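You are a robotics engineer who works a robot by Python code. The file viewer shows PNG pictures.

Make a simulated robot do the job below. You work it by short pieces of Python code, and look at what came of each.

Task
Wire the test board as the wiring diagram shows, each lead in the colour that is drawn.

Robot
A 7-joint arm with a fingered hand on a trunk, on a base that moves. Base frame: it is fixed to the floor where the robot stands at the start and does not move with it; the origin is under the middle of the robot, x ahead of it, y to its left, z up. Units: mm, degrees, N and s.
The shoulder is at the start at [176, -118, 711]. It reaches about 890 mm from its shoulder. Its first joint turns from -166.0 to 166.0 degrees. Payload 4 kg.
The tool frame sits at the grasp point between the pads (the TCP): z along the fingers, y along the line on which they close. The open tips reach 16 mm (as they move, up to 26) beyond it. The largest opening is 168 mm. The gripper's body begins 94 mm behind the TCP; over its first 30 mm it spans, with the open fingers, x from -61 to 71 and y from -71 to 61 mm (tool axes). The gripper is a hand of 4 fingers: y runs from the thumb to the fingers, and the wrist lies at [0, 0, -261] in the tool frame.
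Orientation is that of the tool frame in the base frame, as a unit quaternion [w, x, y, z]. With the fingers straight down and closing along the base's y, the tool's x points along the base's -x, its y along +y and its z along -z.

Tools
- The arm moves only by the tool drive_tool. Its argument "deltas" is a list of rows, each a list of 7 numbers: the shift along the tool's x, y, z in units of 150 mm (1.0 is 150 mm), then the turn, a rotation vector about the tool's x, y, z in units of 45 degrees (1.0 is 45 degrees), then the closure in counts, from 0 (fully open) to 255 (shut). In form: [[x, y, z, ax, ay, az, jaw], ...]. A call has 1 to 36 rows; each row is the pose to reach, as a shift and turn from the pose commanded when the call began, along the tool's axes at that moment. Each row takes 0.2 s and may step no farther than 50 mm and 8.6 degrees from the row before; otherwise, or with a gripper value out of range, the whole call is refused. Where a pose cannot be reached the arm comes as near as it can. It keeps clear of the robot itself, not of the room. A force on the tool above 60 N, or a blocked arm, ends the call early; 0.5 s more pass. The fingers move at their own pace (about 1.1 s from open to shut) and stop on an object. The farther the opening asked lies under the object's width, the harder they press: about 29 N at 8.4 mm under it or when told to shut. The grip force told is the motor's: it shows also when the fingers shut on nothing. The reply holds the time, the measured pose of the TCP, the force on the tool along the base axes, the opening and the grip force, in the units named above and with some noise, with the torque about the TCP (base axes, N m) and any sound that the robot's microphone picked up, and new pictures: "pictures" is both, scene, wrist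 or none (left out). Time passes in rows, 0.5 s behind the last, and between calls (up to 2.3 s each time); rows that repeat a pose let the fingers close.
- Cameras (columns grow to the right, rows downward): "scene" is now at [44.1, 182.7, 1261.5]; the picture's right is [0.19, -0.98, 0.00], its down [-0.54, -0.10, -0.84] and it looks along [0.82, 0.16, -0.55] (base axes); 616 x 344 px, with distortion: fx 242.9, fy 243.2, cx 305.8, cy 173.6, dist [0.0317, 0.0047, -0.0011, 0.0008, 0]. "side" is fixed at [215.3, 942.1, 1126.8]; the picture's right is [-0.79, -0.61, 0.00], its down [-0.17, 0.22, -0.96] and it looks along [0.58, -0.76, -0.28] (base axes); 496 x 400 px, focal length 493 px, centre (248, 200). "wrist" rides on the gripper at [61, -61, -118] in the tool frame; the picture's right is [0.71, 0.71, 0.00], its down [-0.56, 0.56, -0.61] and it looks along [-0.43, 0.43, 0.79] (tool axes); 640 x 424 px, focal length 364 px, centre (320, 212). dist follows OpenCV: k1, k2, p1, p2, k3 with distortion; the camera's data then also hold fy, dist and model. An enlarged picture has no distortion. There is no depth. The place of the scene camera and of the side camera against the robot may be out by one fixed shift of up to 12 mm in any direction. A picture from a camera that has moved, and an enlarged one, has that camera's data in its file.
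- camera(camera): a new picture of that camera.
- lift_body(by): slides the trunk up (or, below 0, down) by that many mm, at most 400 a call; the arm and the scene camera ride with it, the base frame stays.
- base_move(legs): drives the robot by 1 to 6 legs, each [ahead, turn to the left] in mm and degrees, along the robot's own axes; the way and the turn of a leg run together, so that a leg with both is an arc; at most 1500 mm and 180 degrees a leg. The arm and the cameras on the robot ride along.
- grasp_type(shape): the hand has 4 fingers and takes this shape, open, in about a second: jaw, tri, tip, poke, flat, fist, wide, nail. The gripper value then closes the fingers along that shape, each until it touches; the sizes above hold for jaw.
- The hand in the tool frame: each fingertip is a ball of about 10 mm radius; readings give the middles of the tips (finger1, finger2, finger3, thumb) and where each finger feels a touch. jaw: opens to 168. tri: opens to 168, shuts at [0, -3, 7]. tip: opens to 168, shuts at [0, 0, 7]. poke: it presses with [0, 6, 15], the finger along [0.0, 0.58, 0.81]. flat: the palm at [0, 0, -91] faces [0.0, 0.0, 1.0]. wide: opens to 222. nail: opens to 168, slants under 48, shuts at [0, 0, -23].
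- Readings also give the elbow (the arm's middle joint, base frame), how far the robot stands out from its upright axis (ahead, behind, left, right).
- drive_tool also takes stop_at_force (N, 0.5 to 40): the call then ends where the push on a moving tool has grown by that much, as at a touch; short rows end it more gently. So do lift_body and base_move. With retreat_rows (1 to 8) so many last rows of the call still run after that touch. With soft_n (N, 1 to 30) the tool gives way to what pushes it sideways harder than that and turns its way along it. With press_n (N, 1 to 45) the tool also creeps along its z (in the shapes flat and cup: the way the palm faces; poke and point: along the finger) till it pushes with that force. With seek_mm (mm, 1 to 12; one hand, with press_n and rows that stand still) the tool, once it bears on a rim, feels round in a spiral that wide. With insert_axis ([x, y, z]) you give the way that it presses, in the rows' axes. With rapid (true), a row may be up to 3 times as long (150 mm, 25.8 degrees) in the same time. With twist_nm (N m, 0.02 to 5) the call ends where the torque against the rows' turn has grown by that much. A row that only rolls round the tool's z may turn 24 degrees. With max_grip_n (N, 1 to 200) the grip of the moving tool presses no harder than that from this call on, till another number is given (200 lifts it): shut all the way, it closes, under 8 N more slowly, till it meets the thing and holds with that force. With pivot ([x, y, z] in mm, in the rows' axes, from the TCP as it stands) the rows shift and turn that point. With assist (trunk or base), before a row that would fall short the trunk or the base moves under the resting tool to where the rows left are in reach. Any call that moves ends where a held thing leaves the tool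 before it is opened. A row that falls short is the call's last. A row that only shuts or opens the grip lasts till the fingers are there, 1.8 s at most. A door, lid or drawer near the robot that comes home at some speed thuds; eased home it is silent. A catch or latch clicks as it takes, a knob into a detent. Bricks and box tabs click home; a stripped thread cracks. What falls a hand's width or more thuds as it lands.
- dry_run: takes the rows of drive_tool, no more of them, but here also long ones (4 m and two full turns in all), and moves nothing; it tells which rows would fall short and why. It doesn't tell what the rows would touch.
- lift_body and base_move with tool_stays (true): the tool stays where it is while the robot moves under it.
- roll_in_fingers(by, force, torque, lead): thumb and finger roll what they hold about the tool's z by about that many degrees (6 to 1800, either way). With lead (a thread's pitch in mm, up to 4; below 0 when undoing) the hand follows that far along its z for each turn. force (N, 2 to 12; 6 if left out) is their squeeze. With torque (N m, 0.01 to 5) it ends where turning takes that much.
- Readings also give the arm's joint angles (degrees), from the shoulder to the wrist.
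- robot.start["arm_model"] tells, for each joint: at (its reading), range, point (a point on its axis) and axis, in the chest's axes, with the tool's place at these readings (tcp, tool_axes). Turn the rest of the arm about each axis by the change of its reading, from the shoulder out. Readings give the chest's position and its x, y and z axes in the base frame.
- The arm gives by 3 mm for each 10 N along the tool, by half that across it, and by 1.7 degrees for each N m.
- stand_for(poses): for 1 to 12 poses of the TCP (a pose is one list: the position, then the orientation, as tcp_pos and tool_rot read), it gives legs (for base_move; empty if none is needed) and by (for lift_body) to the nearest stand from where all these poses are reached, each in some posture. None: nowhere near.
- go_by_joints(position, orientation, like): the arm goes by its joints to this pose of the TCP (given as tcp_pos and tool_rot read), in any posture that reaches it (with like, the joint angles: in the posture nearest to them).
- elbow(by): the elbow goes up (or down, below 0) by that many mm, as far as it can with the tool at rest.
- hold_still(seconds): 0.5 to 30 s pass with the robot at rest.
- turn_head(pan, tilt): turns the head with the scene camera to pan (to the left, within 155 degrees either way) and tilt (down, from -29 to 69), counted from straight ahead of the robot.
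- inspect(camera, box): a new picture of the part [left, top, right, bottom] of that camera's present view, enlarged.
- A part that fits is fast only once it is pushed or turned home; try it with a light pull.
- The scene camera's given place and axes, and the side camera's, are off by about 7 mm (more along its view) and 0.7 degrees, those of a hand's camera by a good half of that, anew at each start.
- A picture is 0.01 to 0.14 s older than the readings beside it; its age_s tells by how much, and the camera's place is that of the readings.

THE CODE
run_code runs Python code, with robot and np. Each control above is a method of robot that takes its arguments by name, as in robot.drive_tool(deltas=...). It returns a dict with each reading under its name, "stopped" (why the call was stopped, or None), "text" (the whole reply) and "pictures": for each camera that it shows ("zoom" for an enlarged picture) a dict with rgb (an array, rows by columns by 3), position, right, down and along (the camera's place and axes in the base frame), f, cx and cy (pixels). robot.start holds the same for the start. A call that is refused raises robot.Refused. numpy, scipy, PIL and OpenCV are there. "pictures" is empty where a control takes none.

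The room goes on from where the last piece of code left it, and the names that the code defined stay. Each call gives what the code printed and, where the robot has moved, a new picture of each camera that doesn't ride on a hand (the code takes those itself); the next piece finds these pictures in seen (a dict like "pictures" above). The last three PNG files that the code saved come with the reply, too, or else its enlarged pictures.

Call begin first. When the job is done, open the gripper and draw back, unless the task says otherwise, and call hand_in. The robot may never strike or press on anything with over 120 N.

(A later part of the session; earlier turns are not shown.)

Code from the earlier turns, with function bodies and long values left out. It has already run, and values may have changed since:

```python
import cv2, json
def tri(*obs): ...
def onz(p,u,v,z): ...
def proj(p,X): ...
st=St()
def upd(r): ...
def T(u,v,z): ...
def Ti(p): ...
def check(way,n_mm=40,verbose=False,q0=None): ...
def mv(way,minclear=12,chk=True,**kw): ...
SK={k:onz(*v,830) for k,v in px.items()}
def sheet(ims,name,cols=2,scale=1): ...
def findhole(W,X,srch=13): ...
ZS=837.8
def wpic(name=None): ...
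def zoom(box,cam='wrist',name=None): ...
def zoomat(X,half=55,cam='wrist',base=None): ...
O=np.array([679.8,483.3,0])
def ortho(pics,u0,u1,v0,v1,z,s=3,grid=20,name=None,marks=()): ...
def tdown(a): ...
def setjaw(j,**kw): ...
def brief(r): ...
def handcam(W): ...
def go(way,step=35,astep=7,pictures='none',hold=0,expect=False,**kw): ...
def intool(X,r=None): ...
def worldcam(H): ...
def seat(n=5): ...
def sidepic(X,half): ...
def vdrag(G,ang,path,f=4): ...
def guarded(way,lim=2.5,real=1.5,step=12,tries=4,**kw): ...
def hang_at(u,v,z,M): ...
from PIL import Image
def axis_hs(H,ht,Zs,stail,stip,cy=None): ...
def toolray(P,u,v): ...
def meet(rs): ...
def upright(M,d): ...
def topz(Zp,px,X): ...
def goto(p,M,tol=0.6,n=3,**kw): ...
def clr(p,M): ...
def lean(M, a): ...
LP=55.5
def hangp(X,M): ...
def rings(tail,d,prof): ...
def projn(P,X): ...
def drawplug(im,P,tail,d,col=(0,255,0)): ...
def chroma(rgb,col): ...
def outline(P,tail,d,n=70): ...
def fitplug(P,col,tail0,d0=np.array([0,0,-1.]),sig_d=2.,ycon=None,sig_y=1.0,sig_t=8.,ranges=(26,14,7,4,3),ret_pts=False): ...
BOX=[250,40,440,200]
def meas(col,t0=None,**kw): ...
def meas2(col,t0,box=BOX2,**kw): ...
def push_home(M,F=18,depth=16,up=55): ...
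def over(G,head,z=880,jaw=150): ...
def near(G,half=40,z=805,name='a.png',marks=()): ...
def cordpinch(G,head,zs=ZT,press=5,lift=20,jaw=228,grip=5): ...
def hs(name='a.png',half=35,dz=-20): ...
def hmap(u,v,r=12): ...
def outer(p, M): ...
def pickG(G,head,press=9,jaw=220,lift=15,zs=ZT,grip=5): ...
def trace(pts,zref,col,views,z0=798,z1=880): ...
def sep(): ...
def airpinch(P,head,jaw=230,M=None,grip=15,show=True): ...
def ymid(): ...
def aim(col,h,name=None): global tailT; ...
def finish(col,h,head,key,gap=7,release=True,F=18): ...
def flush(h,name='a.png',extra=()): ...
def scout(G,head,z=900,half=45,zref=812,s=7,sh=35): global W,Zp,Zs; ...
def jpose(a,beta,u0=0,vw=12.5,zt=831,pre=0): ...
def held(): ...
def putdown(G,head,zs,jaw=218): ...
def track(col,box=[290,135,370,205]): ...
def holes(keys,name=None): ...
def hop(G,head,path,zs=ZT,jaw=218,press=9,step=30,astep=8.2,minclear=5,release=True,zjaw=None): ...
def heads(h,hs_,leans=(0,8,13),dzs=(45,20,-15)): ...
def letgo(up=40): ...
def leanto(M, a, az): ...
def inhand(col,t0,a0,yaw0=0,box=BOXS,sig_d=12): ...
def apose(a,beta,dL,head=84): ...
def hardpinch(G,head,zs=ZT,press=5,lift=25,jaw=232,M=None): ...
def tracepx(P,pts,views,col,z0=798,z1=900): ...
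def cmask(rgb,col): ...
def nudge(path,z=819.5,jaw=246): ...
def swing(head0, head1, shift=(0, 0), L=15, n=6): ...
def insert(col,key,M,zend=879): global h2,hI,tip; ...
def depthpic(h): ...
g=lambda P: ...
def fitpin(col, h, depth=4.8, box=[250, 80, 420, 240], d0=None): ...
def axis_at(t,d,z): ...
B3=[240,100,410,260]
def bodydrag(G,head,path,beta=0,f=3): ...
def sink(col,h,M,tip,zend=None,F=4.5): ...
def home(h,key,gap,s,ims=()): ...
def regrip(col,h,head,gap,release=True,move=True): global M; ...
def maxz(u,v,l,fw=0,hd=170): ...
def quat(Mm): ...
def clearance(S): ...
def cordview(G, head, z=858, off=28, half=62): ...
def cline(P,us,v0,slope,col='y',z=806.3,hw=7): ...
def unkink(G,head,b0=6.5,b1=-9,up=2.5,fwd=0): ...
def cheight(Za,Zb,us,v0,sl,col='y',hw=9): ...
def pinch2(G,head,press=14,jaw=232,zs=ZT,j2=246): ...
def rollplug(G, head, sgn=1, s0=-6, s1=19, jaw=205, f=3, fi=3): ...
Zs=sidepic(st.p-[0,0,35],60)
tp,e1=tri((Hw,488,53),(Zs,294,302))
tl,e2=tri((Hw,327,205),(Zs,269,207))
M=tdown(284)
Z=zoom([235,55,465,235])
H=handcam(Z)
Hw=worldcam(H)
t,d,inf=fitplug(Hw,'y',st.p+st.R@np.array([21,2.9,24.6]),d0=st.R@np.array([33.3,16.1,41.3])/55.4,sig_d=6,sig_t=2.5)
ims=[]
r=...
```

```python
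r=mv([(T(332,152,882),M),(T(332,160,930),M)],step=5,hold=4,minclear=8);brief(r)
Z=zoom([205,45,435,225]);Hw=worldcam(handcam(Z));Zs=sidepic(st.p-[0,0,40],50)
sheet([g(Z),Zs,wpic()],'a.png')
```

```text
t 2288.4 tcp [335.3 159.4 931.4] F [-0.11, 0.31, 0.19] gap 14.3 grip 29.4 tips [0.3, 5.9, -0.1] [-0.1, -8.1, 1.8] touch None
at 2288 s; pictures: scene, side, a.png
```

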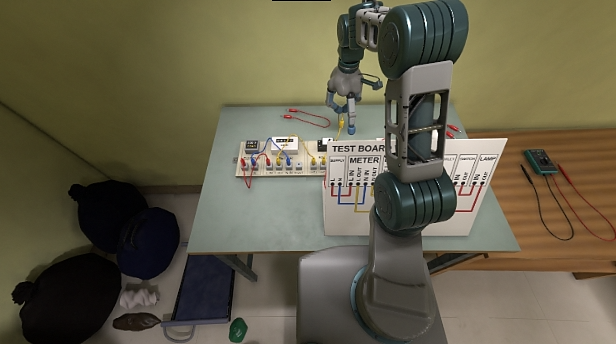

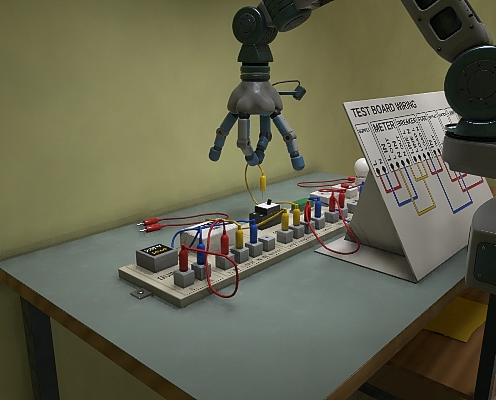

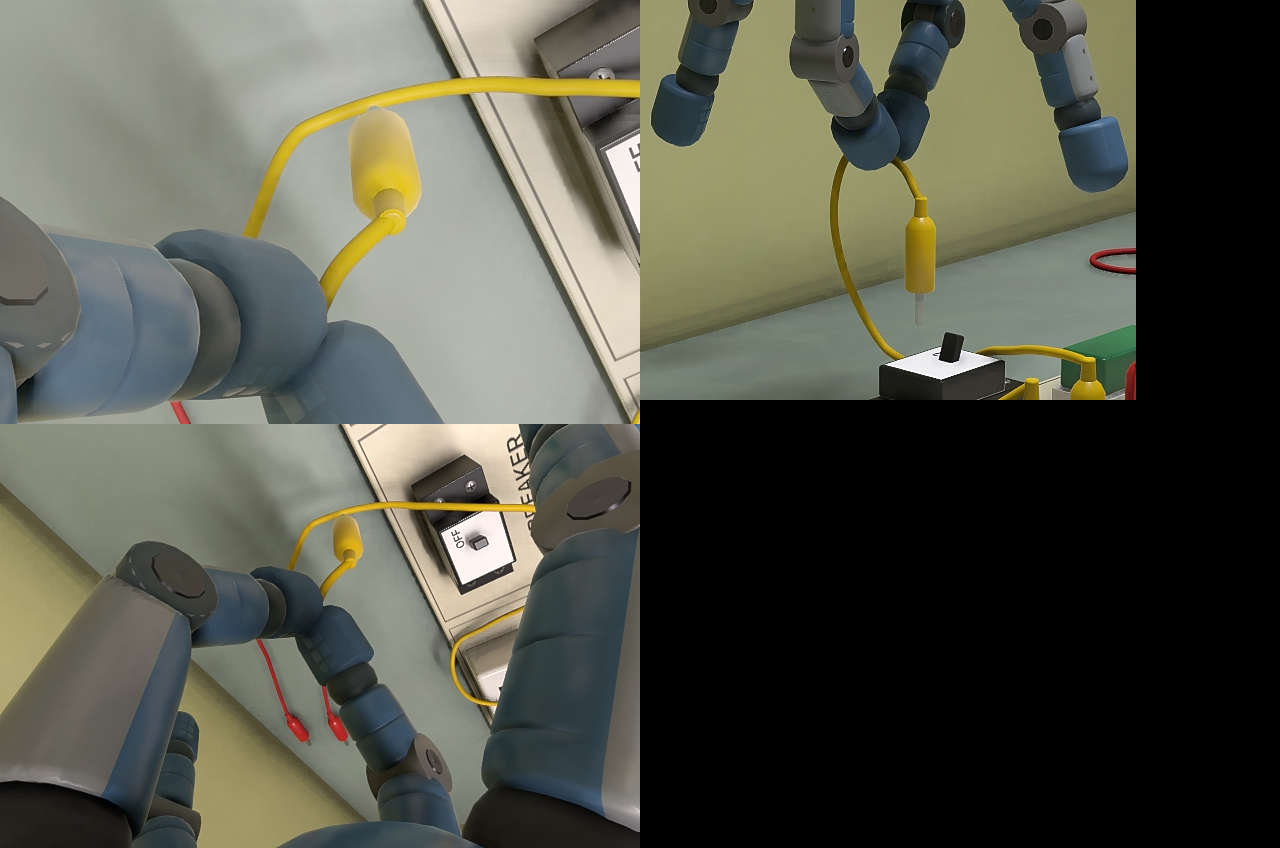

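```python
tl,e2=tri((Hw,391,220),(Zs,281,199));tailT=intool(tl);print(tailT,e2)
M=tdown(205)
way=[(T(325,150,1000),tdown(270)),(T(270,95,1060),tdown(235)),(T(215,40,1055),M),(hangp(SK['MNO']+[0,0,70],M),M)]
print(check(way),Ti(way[-1][0]),clr(hangp(SK['MNO'],M),M))
r=mv(way[:3],step=18,astep=5,hold=1);brief(r)
Za=sidepic(T(250,40,940),110)
r=mv(way[3:],step=10,hold=4);brief(r)
sheet([Za,sidepic(T(250,40,900),85),wpic()],'a.png')
```

```text
[21.1  1.4 26.1] [0.4, 0.4]
{'clear': (29, 'pinch-card'), 'err': np.float64(0.0), 'lim': 26, 'q': [-13.0, -15.0, -1.0, 121.0, -0.0, 60.0, 3.0]} [206.9   7.6 989.4] (43, 'pinch-card')
t 2292.5 tcp [ 214.4   38.9 1053.7] F [-0.1, 0.5, 0.3] gap 14.3 grip 28.7 tips [0.3, 5.9, -0.1] [-0.1, -8.1, 1.8] touch None 
t 2295.1 tcp [205.3   8.9 990. ] F [-0.09, 0.0, -0.2] gap 14.3 grip 29.6 tips [0.3, 5.9, -0.1] [-0.1, -8.1, 1.8] touch None
at 2295 s; pictures: scene, side, a.png
```

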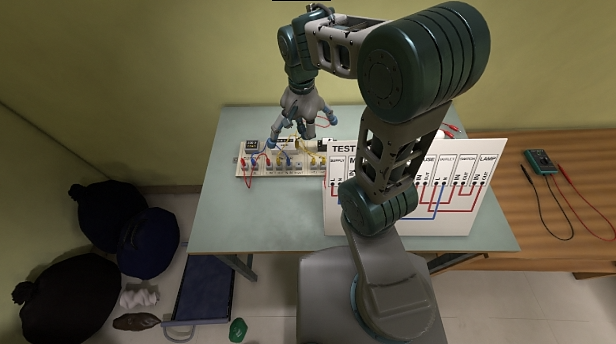

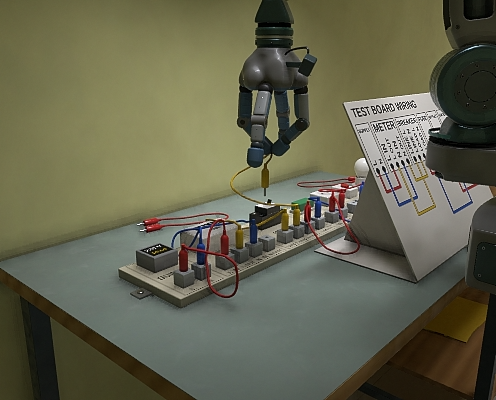

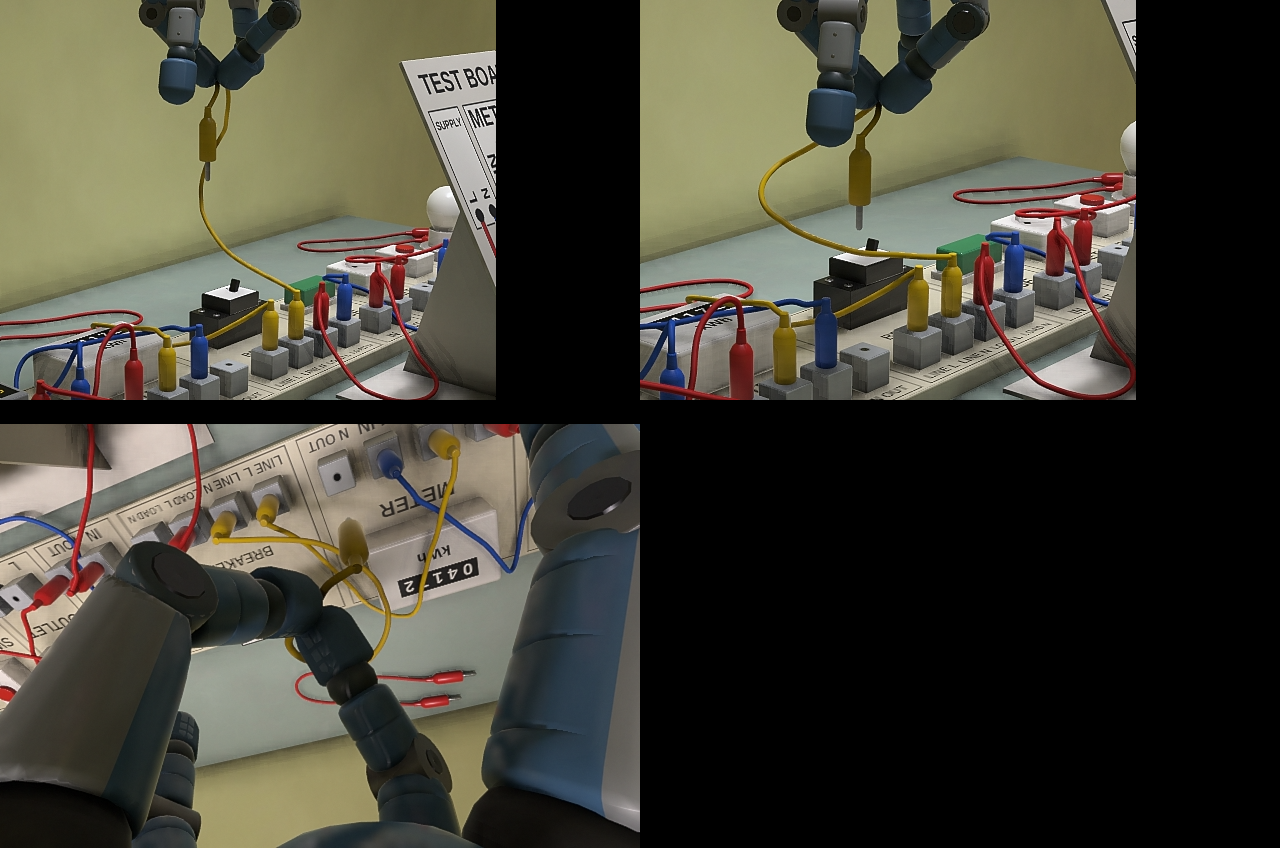

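```python
print(BOX,B3)
h=SK['MNO'];r=mv([(hangp(h+[0,0,19],M),M)],step=7,hold=5);brief(r)
BX2=[280,55,420,165]
def look2(h,col='y',box=BX2):
    Z=zoom(box);Hw=worldcam(handcam(Z));Zs=sidepic(h+[0,0,32],32)
    t,d,inf=fitplug(Hw,col,st.p+st.R@tailT,ycon=tailT[1],sig_y=3);c=findhole(Hw,h,srch=30);h2=None if c is None else onz(Hw,*c,ZS)
    print('tail',intool(t),'dir',Ti(O+d)[:2].round(3).tolist(),'tip',Ti(t+d*LP),inf['n'],inf['med'],'hole',None if h2 is None else Ti(h2))
    s_=drawplug(Zs['rgb'].copy(),Zs,t,d)
    if h2 is not None: q=proj(Zs,h2);cv2.circle(s_,(int(q[0]),int(q[1])),2,(255,0,0),-1)
    return t,d,h2,Z,Hw,Zs,[drawplug(g(Z),Hw,t,d),s_]
t,d,h2,Z,Hw,Zs,ims=look2(h);sheet(ims,'a.png')
```

```text
[250, 40, 440, 200] [240, 100, 410, 260]
t 2297.8 tcp [207.7   7.7 938.8] F [0.32, 0.01, -0.07] gap 14.3 grip 29.0 tips [0.3, 5.9, -0.1] [-0.1, -8.1, 1.8] touch None 
tail [21.8  3.9 24.7] dir [-0.002, 0.043] tip [186.2   4.7 858.6] 63 0.07 hole [187.1   0.6 837.8]
at 2298 s; pictures: scene, side, a.png
```

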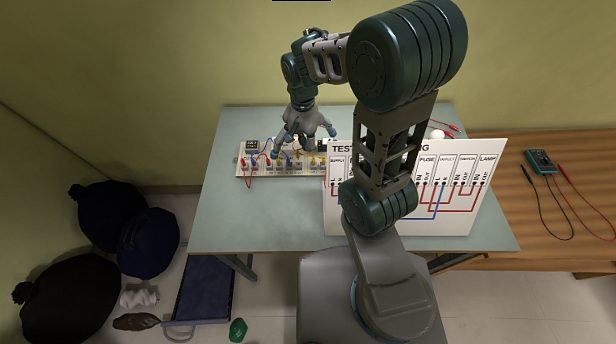

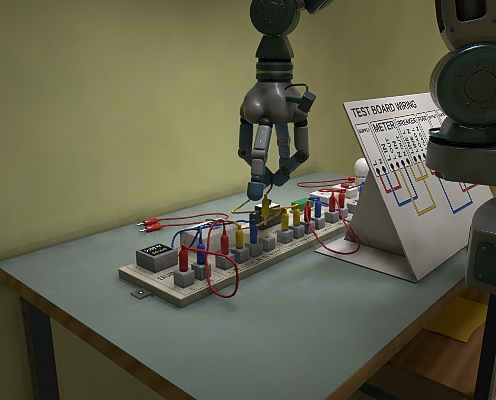

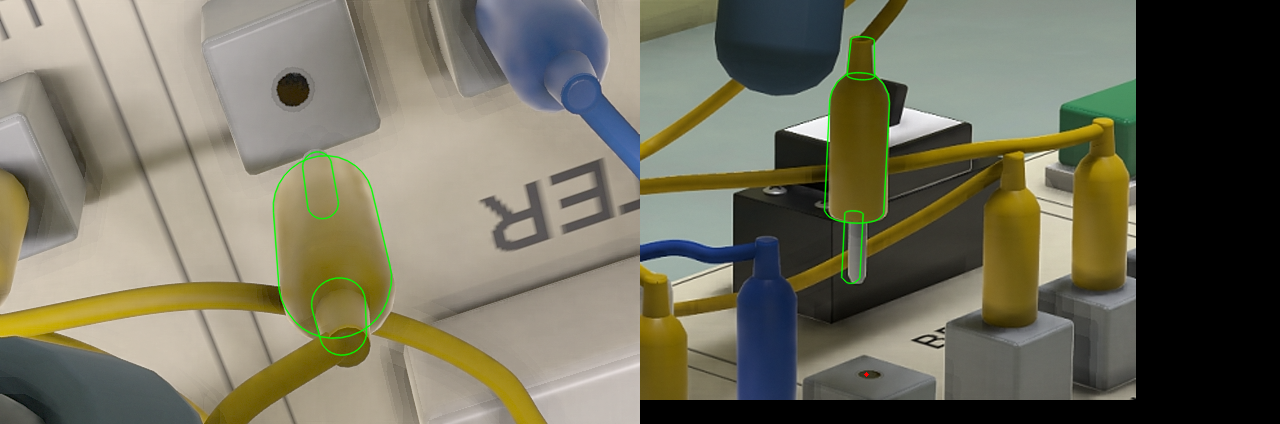

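```python
pt,e1=tri((Hw,316,165),(Zs,217,274));ph,e2=tri((Hw,293,90),(Zs,229,374));print(Ti(pt),e1,Ti(ph),e2)
dl=ph+[0,0,2+4]-pt;print(Ti(O+dl))
goto(st.p+dl,M,step=4);upd(robot.hold_still(seconds=1.0))
Z=zoom([290,55,390,135]);Hw=worldcam(handcam(Z));Zs=sidepic(h+[0,0,12],14);sheet([g(Z),g(Zs)],'a.png');brief(st.r)
```

```text
[186.4   3.6 860.7] [0.4, 0.4] [187.3   0.4 837.9] [0.3, 0.3]
[  0.9  -3.3 -16.8]
t 2302.1 tcp [210.6   4.2 921.6] F [0.0, -0.12, -0.33] gap 14.3 grip 29.1 tips [0.3, 5.9, -0.1] [-0.1, -8.1, 1.8] touch None
at 2302 s; pictures: scene, side, a.png
```

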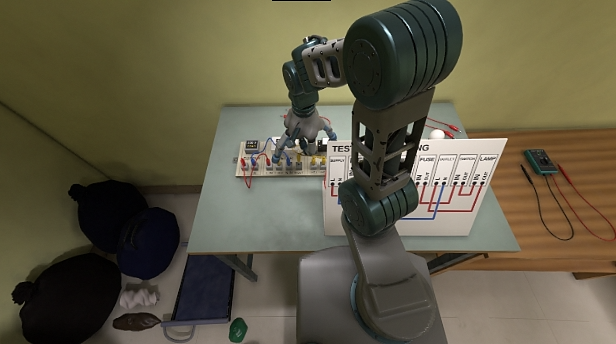

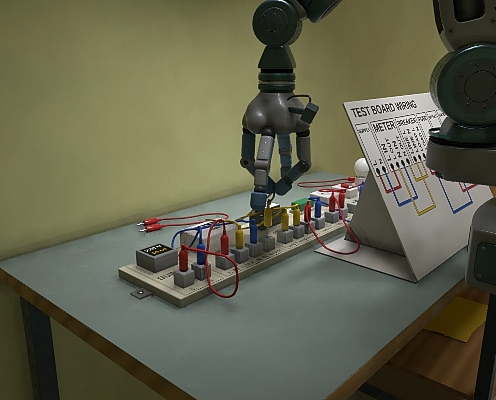

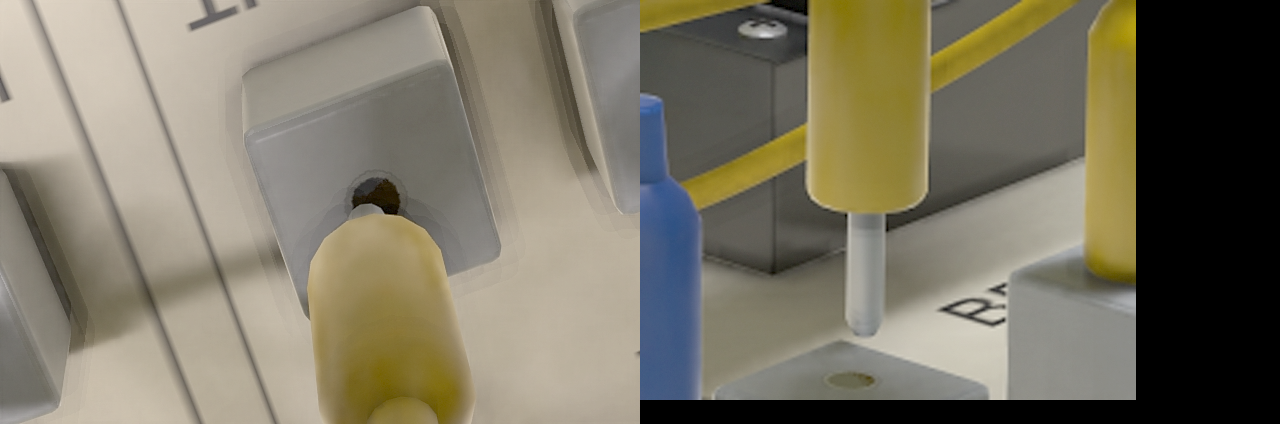

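```python
pt,e1=tri((Hw,367,219),(Zs,225,317));ph,e2=tri((Hw,376,198),(Zs,211,380));print(Ti(pt),e1,Ti(ph),e2)
e=ph-pt;e[2]=0;p=st.p+e;goto(p-[0,0,2],M,tol=0.6,n=4);upd(robot.hold_still(seconds=0.6));brief(st.r)
Z0=sidepic(h+[0,0,12],14)
r=go([(p-[0,0,10.5],M)],step=1.0,hold=2);brief(r)
Z=zoom([290,55,390,135]);Zs=sidepic(h+[0,0,12],14);sheet([g(Z0),g(Zs),g(Z),sidepic(h+[0,0,45],40)],'a.png')
```

```text
[189.   -0.8 844.6] [0.3, 0.3] [187.9   0.  837.5] [0.3, 0.3]
t 2305.8 tcp [210.6   4.6 921. ] F [0.04, 0.05, -0.05] gap 14.3 grip 29.2 tips [0.3, 5.9, -0.1] [-0.1, -8.1, 1.8] touch None 
t 2308.3 tcp [210.7   5.4 910.3] F [0.06, 0.4, 0.13] gap 14.3 grip 29.0 tips [0.3, 5.9, -0.1] [-0.1, -8.1, 1.8] touch None
at 2308 s; pictures: scene, side, a.png
```

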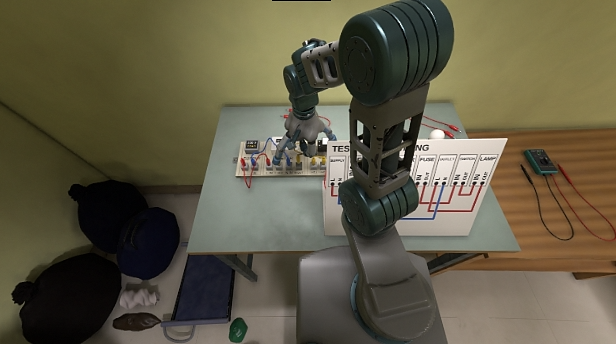

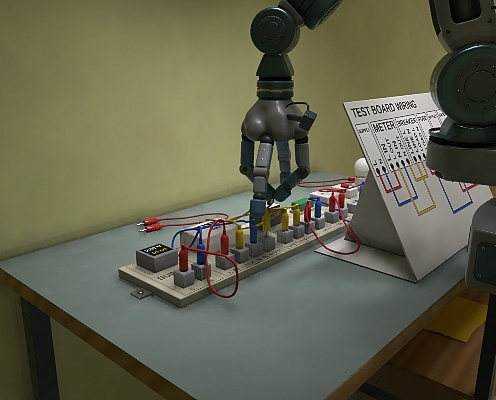

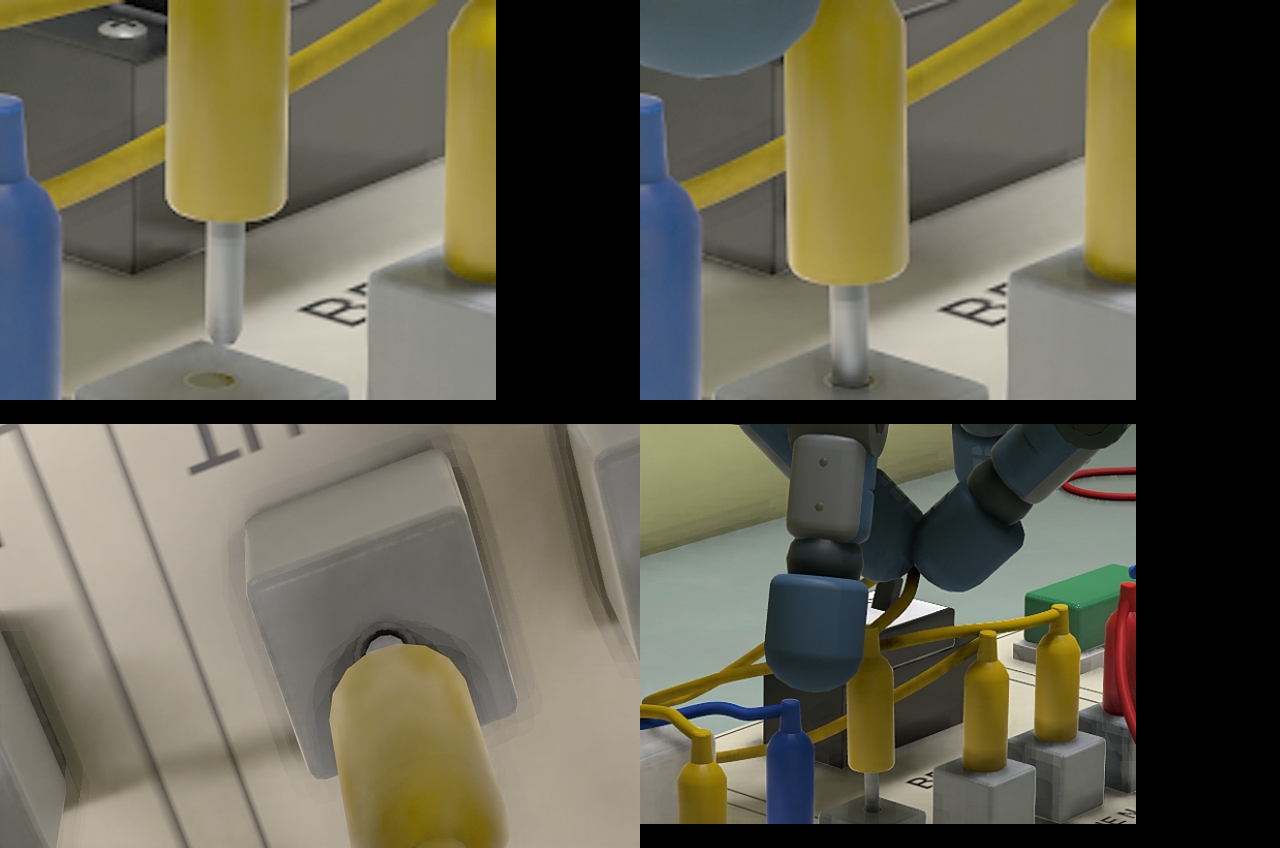

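```python
hI=T(187.1,0.5,ZS);xh=M[:,0]
r=go([(st.p-[0,0,6]-xh*3,M),(st.p-[0,0,12]-xh*5.5,M)],step=1.5,hold=2);brief(r)
Z0=sidepic(h+[0,0,25],28)
setjaw(216,max_grip_n=200,n=4);brief(st.r)
sheet([g(Z0),g(sidepic(h+[0,0,25],28)),wpic(),g(zoom(BOX))],'a.png')
```

```text
t 2310.8 tcp [213.8   7.  899.4] F [-0.07, -0.23, 0.06] gap 14.3 grip 29.2 tips [0.3, 5.9, -0.1] [-0.1, -8.1, 1.8] touch None 
t 2312.4 tcp [213.8   6.9 899.4] F [0.14, 0.22, 0.02] gap 25.1 grip 0.0 tips [-0.4, 22.4, 6.7] [0.5, -23.3, 6.6] touch None
at 2312 s; pictures: scene, side, a.png
```

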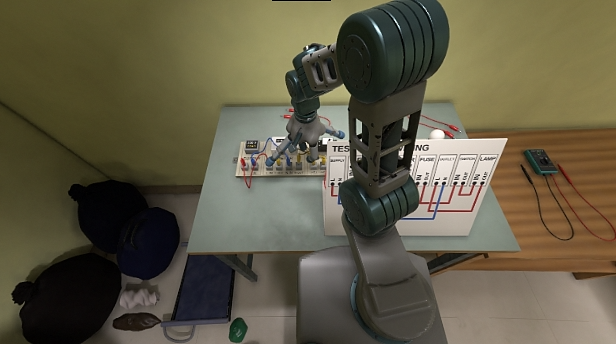

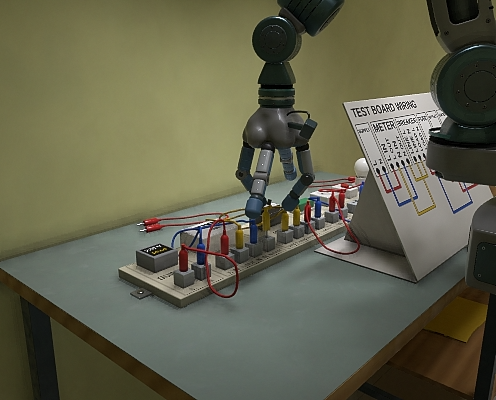

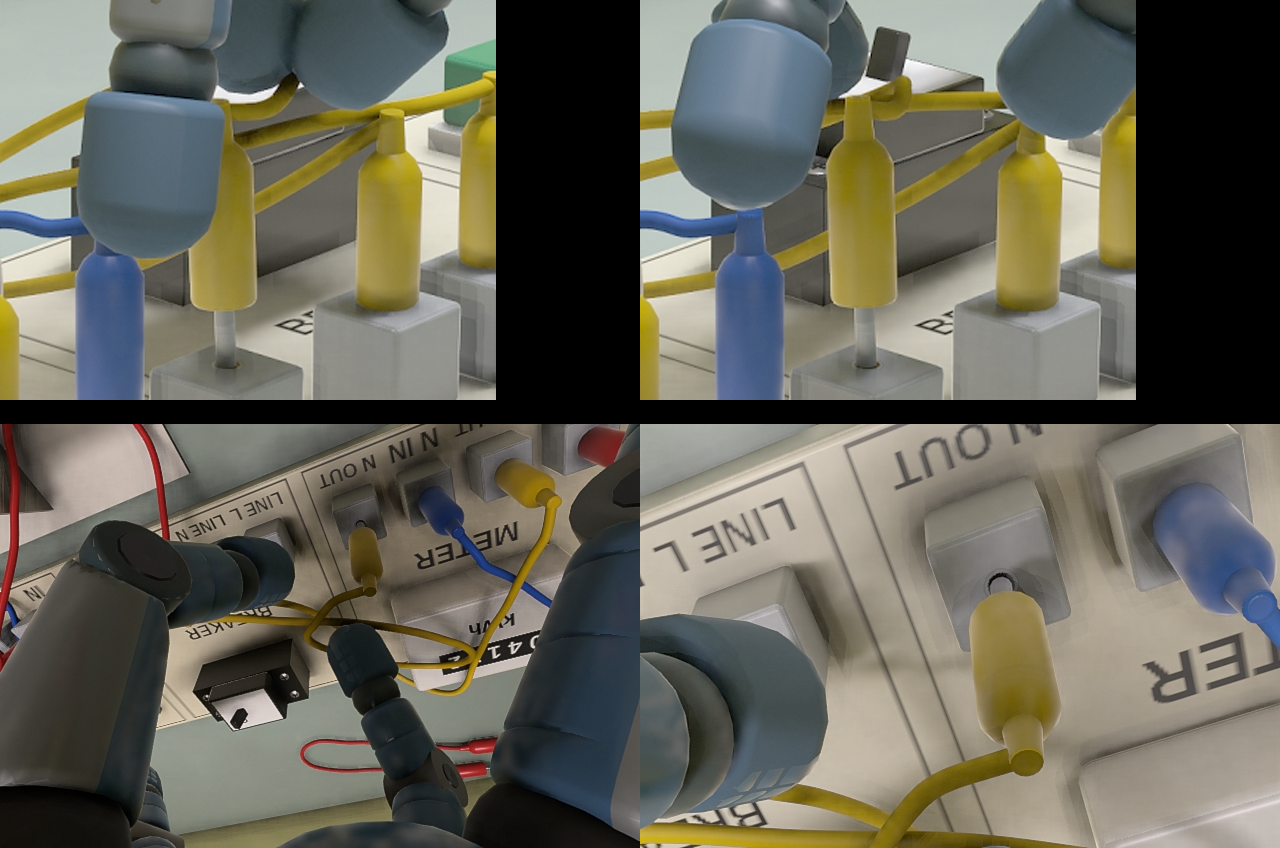

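```python
mv([(T(200,4,902),M),(T(187.3,0.5,898),M)],step=5,hold=1)
ims,s=regrip('y',hI,205,12.2,release=False)
sheet(ims+[g(sidepic(h+[0,0,25],28))],'a.png')
```

```text
outer [[64, 55, 40], [51, 42, 33]]
tail [191.    7.1 888.8] lean [4.5 7.2] at block [186.9   0.6 837.8] 63 0.15
  err [-4.2  3. ]
tail [192.2   8.7 888. ] lean [5.6 8.1] at block [187.2   1.5 837.8] 62 0.1
  err [-1.   0.2]
tail [189.9   8.4 888.5] lean [2.6 7.8] at block [187.5   1.5 837.8] 62 0.17
  err [ 1.2 -0.8]
tail [189.6  10.5 887.4] lean [ 3.  10.2] at block [187.    1.5 837.8] 60 0.2
  err [-0.2 -0.7]
t 2322.2 tcp [188.1   6.9 875.2] F [-0.1, -0.23, 0.18] gap 4.7 grip 5.3 tips [0.2, 14.7, 8.0] [1.3, -12.1, 6.7] touch [None, [1.6, 8.0, 6.5], None, [-0.4, -5.3, 9.2]] 
contact [0.8 1.9 7.9] tips [0.8 1.3 7.3] rel [0.  0.6 0.6] grip 5.1 F [-0.75, -0.31, -0.03]
at 2323 s; pictures: scene, side, a.png
```

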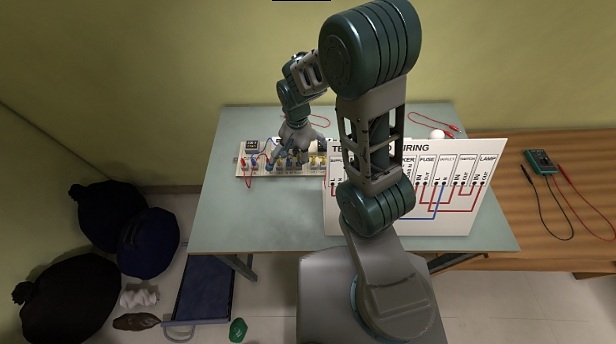

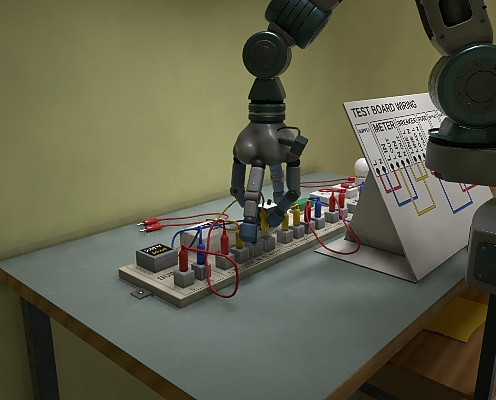

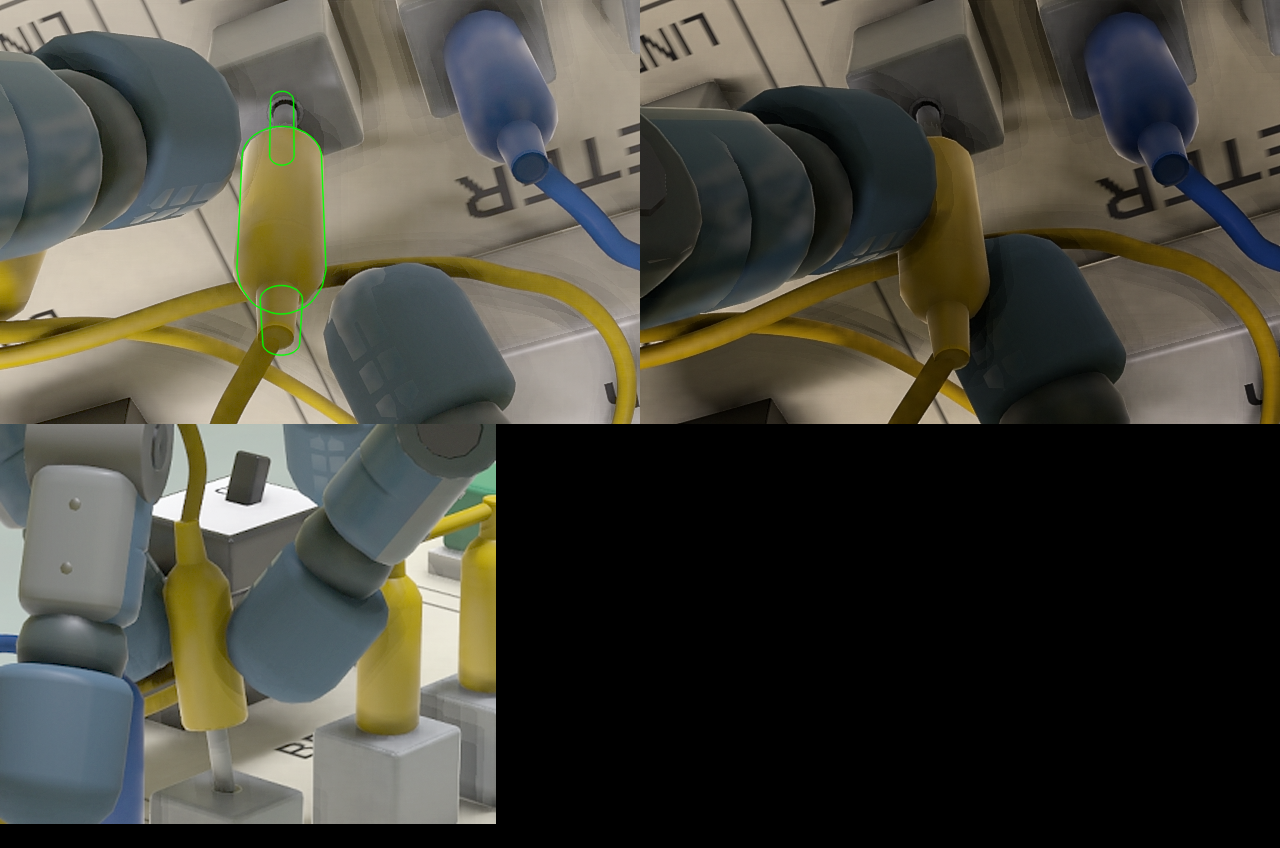

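```python
home(hI,'MNO',12.2,s,ims)
A_=np.array(Image.open('a.png'));flush(hI,'b.png',extra=[sidepic(T(230,30,880),70)])
```

```text
offset [ 0.5 -7.8  0. ]
contact [0.1 1.2 7.2] tips [0.  1.9 6.8] rel [ 0.1 -0.7  0.4] grip 25.8 F [0.71, 0.15, 0.03]
t 2332.7 tcp [188.4   0.1 862.4] F [-0.6, -0.6, 3.1] gap 5.7 grip 25.7 tips [0.1, 13.3, 6.8] [-0.1, -10.3, 6.1] touch [None, [1.3, 7.4, 5.7], None, [0.6, -4.7, 6.8]] 
went 12.7 stopped
at 2336 s; pictures: scene, side, a.png, b.png
```

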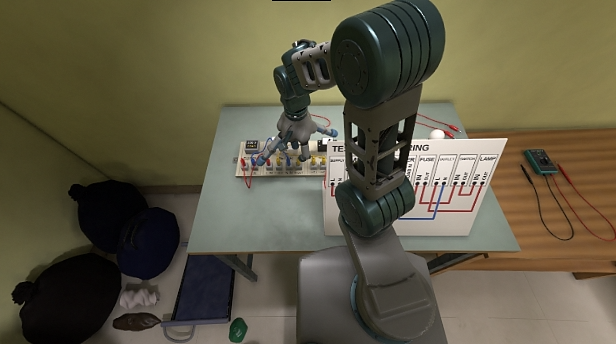

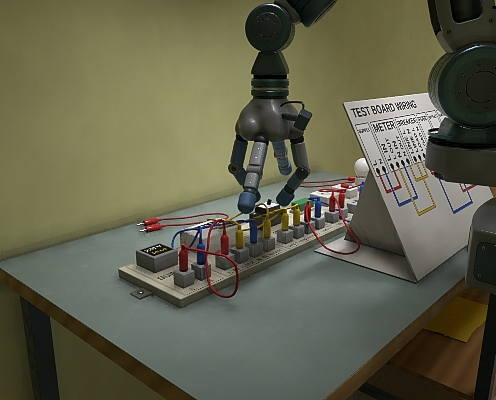

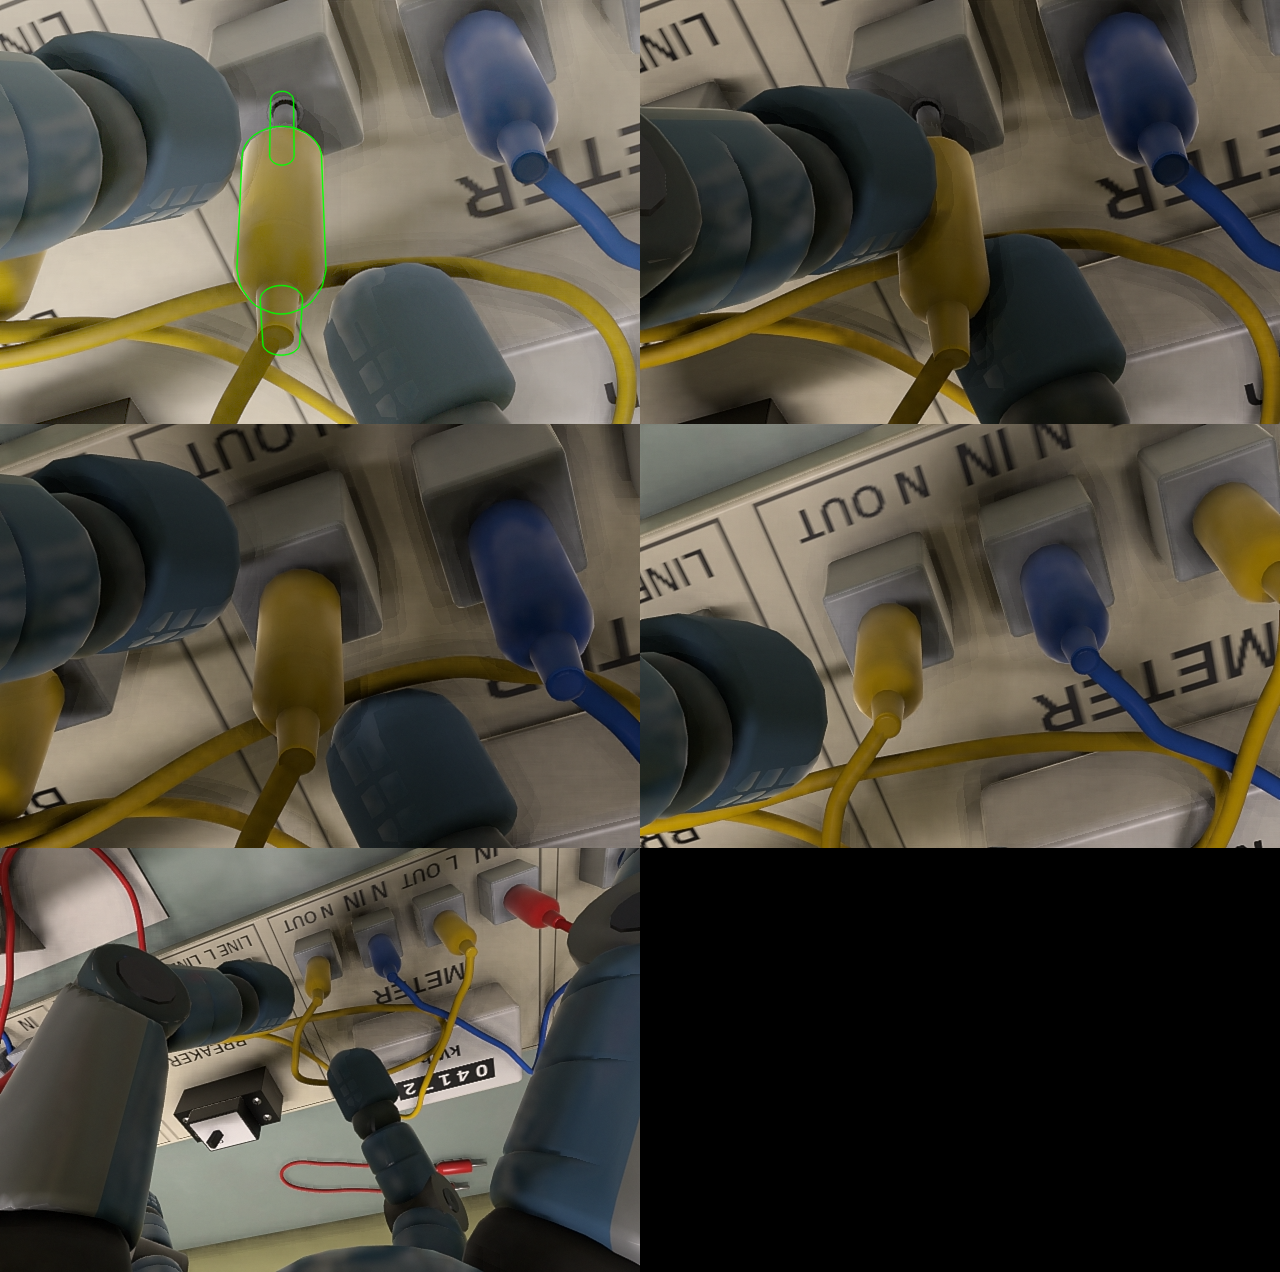

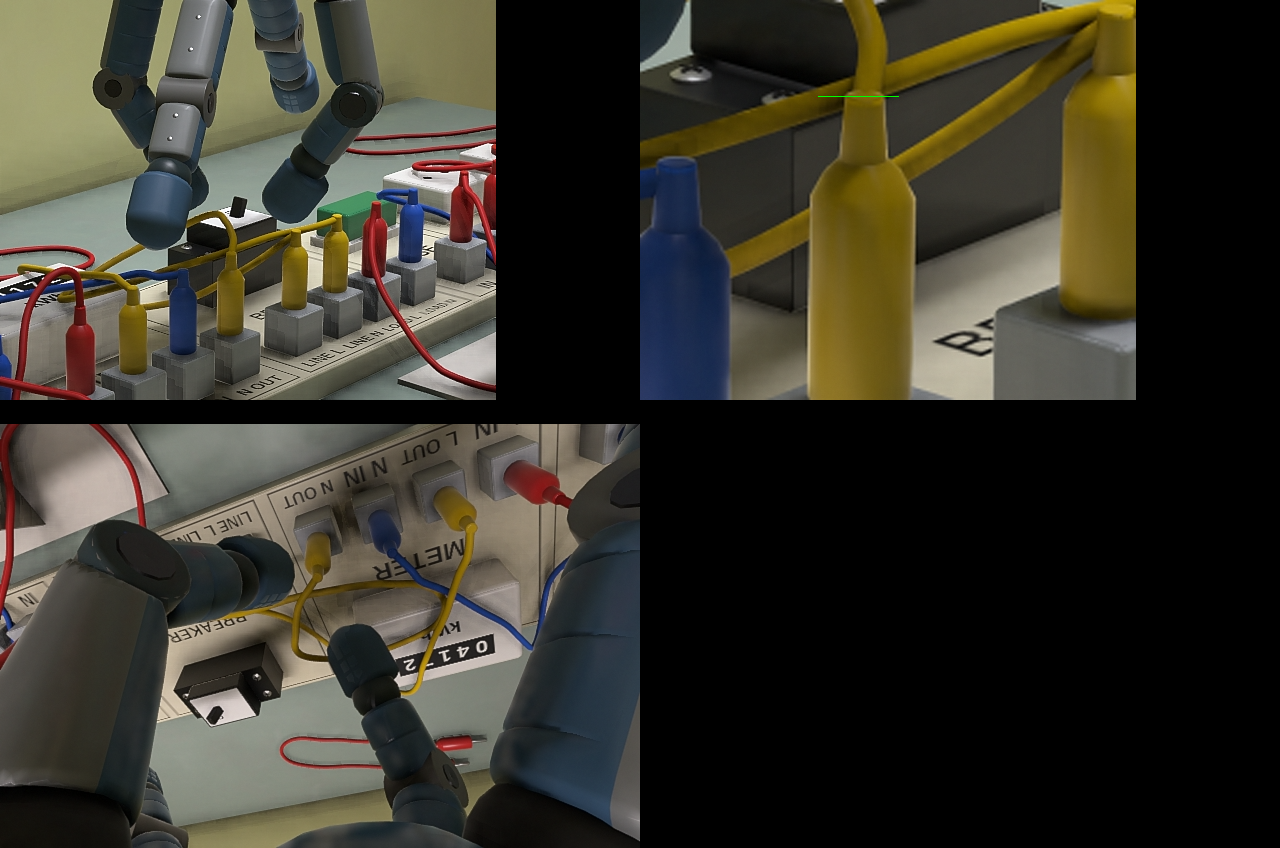

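```python
r=mv([(T(190,10,990),M,200),(T(260,140,1010),tdown(205))],hold=1)
way=[(T(480,170,1010),tdown(200)),(T(680,190,1000),tdown(200),150)];print(check(way))
r=mv(way,hold=3);brief(r);print(r['joint angles'])
W=wpic();ortho([W],500,830,60,330,803,s=3.5,grid=20,name='a.png');sheet([W],'b.png',cols=1)
```

```text
{'clear': (56, 'link0-card'), 'err': np.float64(0.0), 'lim': 29, 'q': [24.0, 2.0, 48.0, 46.0, -0.0, 86.0, -46.0]}
t 2341.5 tcp [682.4 189.1 999. ] F [0.26, -0.07, 0.3] gap 67.7 grip 0.0 tips [0.1, 44.3, 7.0] [-0.3, -43.5, 6.5] touch None 
[24.2, 2.4, 47.5, 47.2, -1.2, 85.0, -45.7]
at 2342 s; pictures: scene, side, a.png, b.png
```

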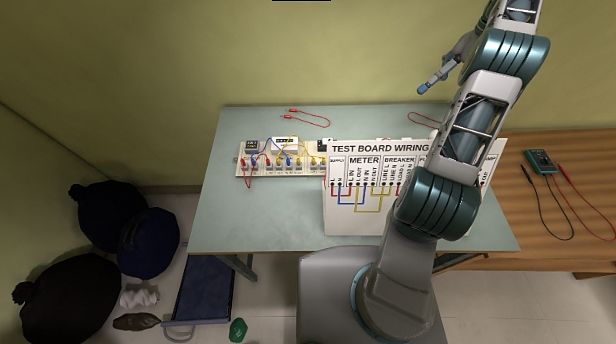

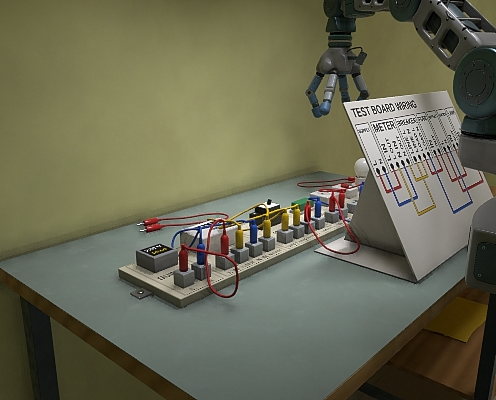

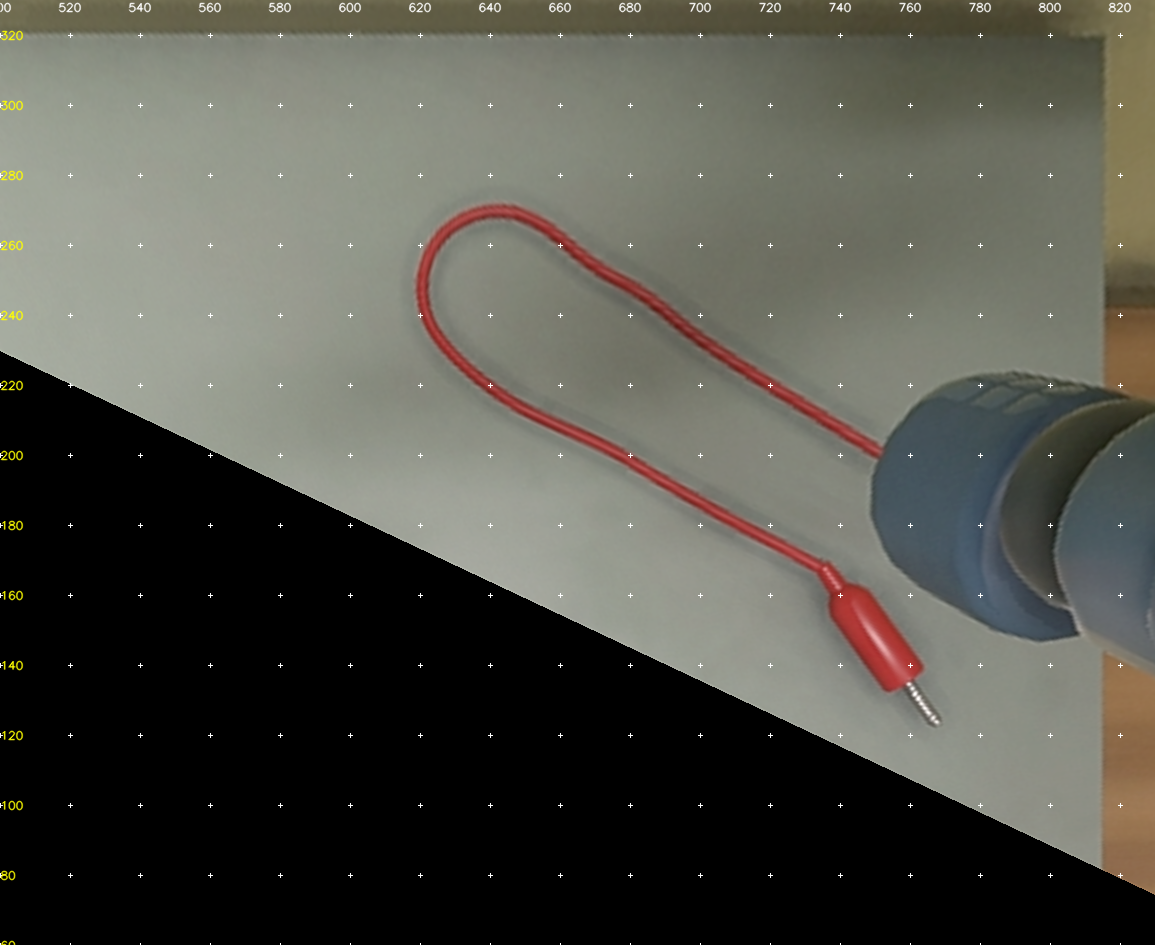

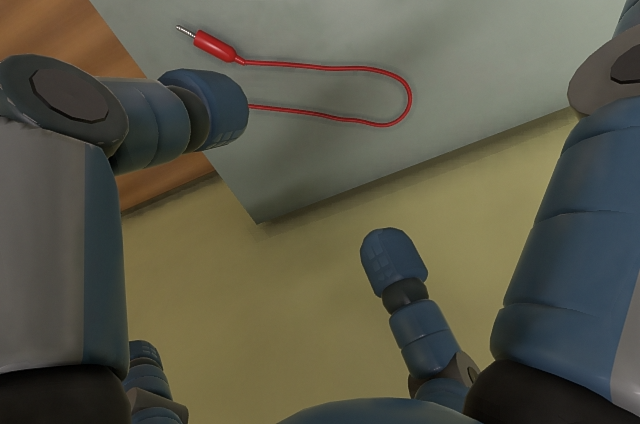

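```python
way=[(T(735,175,950),tdown(200)),(T(738,178,915),tdown(200),140)];print(check(way));mv(way,hold=3)
Wb=wpic();Zb=zoomat(T(740,180,806),85,base=Wb)
ortho([Wb,Zb],690,820,110,230,806.3,s=5,grid=10,name='a.png');B_=np.array(Image.open('a.png'))
way=[(T(738,175,950),tdown(215),200),(T(738,175,950),tdown(270)),(T(738,178,940),tdown(318)),(T(738,182,885),tdown(318),140)];print(check(way))
mv(way,hold=2);print(st.r['joint angles'])
Wa=wpic();Za=zoomat(T(740,180,806),95,base=Wa)
ortho([Wa,Za],690,820,110,230,806.3,s=5,grid=10,name='a.png');sheet([np.array(Image.open('a.png')),B_,Wa,Wb],'a.png');print(Ti(Za['position']),Ti(Zb['position']))
```

```text
{'clear': (71, 'link0-card'), 'err': np.float64(0.0), 'lim': 33, 'q': [28.0, 4.0, 57.0, 48.0, 0.0, 76.0, -52.0]}
{'clear': (23, 'outer-wall'), 'err': np.float64(0.0), 'lim': 6, 'q': [41.0, -14.0, 61.0, 45.0, 0.0, 74.0, -165.0]}
[40.2, -13.0, 60.8, 45.7, -0.6, 73.6, -165.0]
[817.9 183.8 998.9] [ 698.5  106.3 1027.5]
at 2348 s; pictures: scene, side, a.png
```

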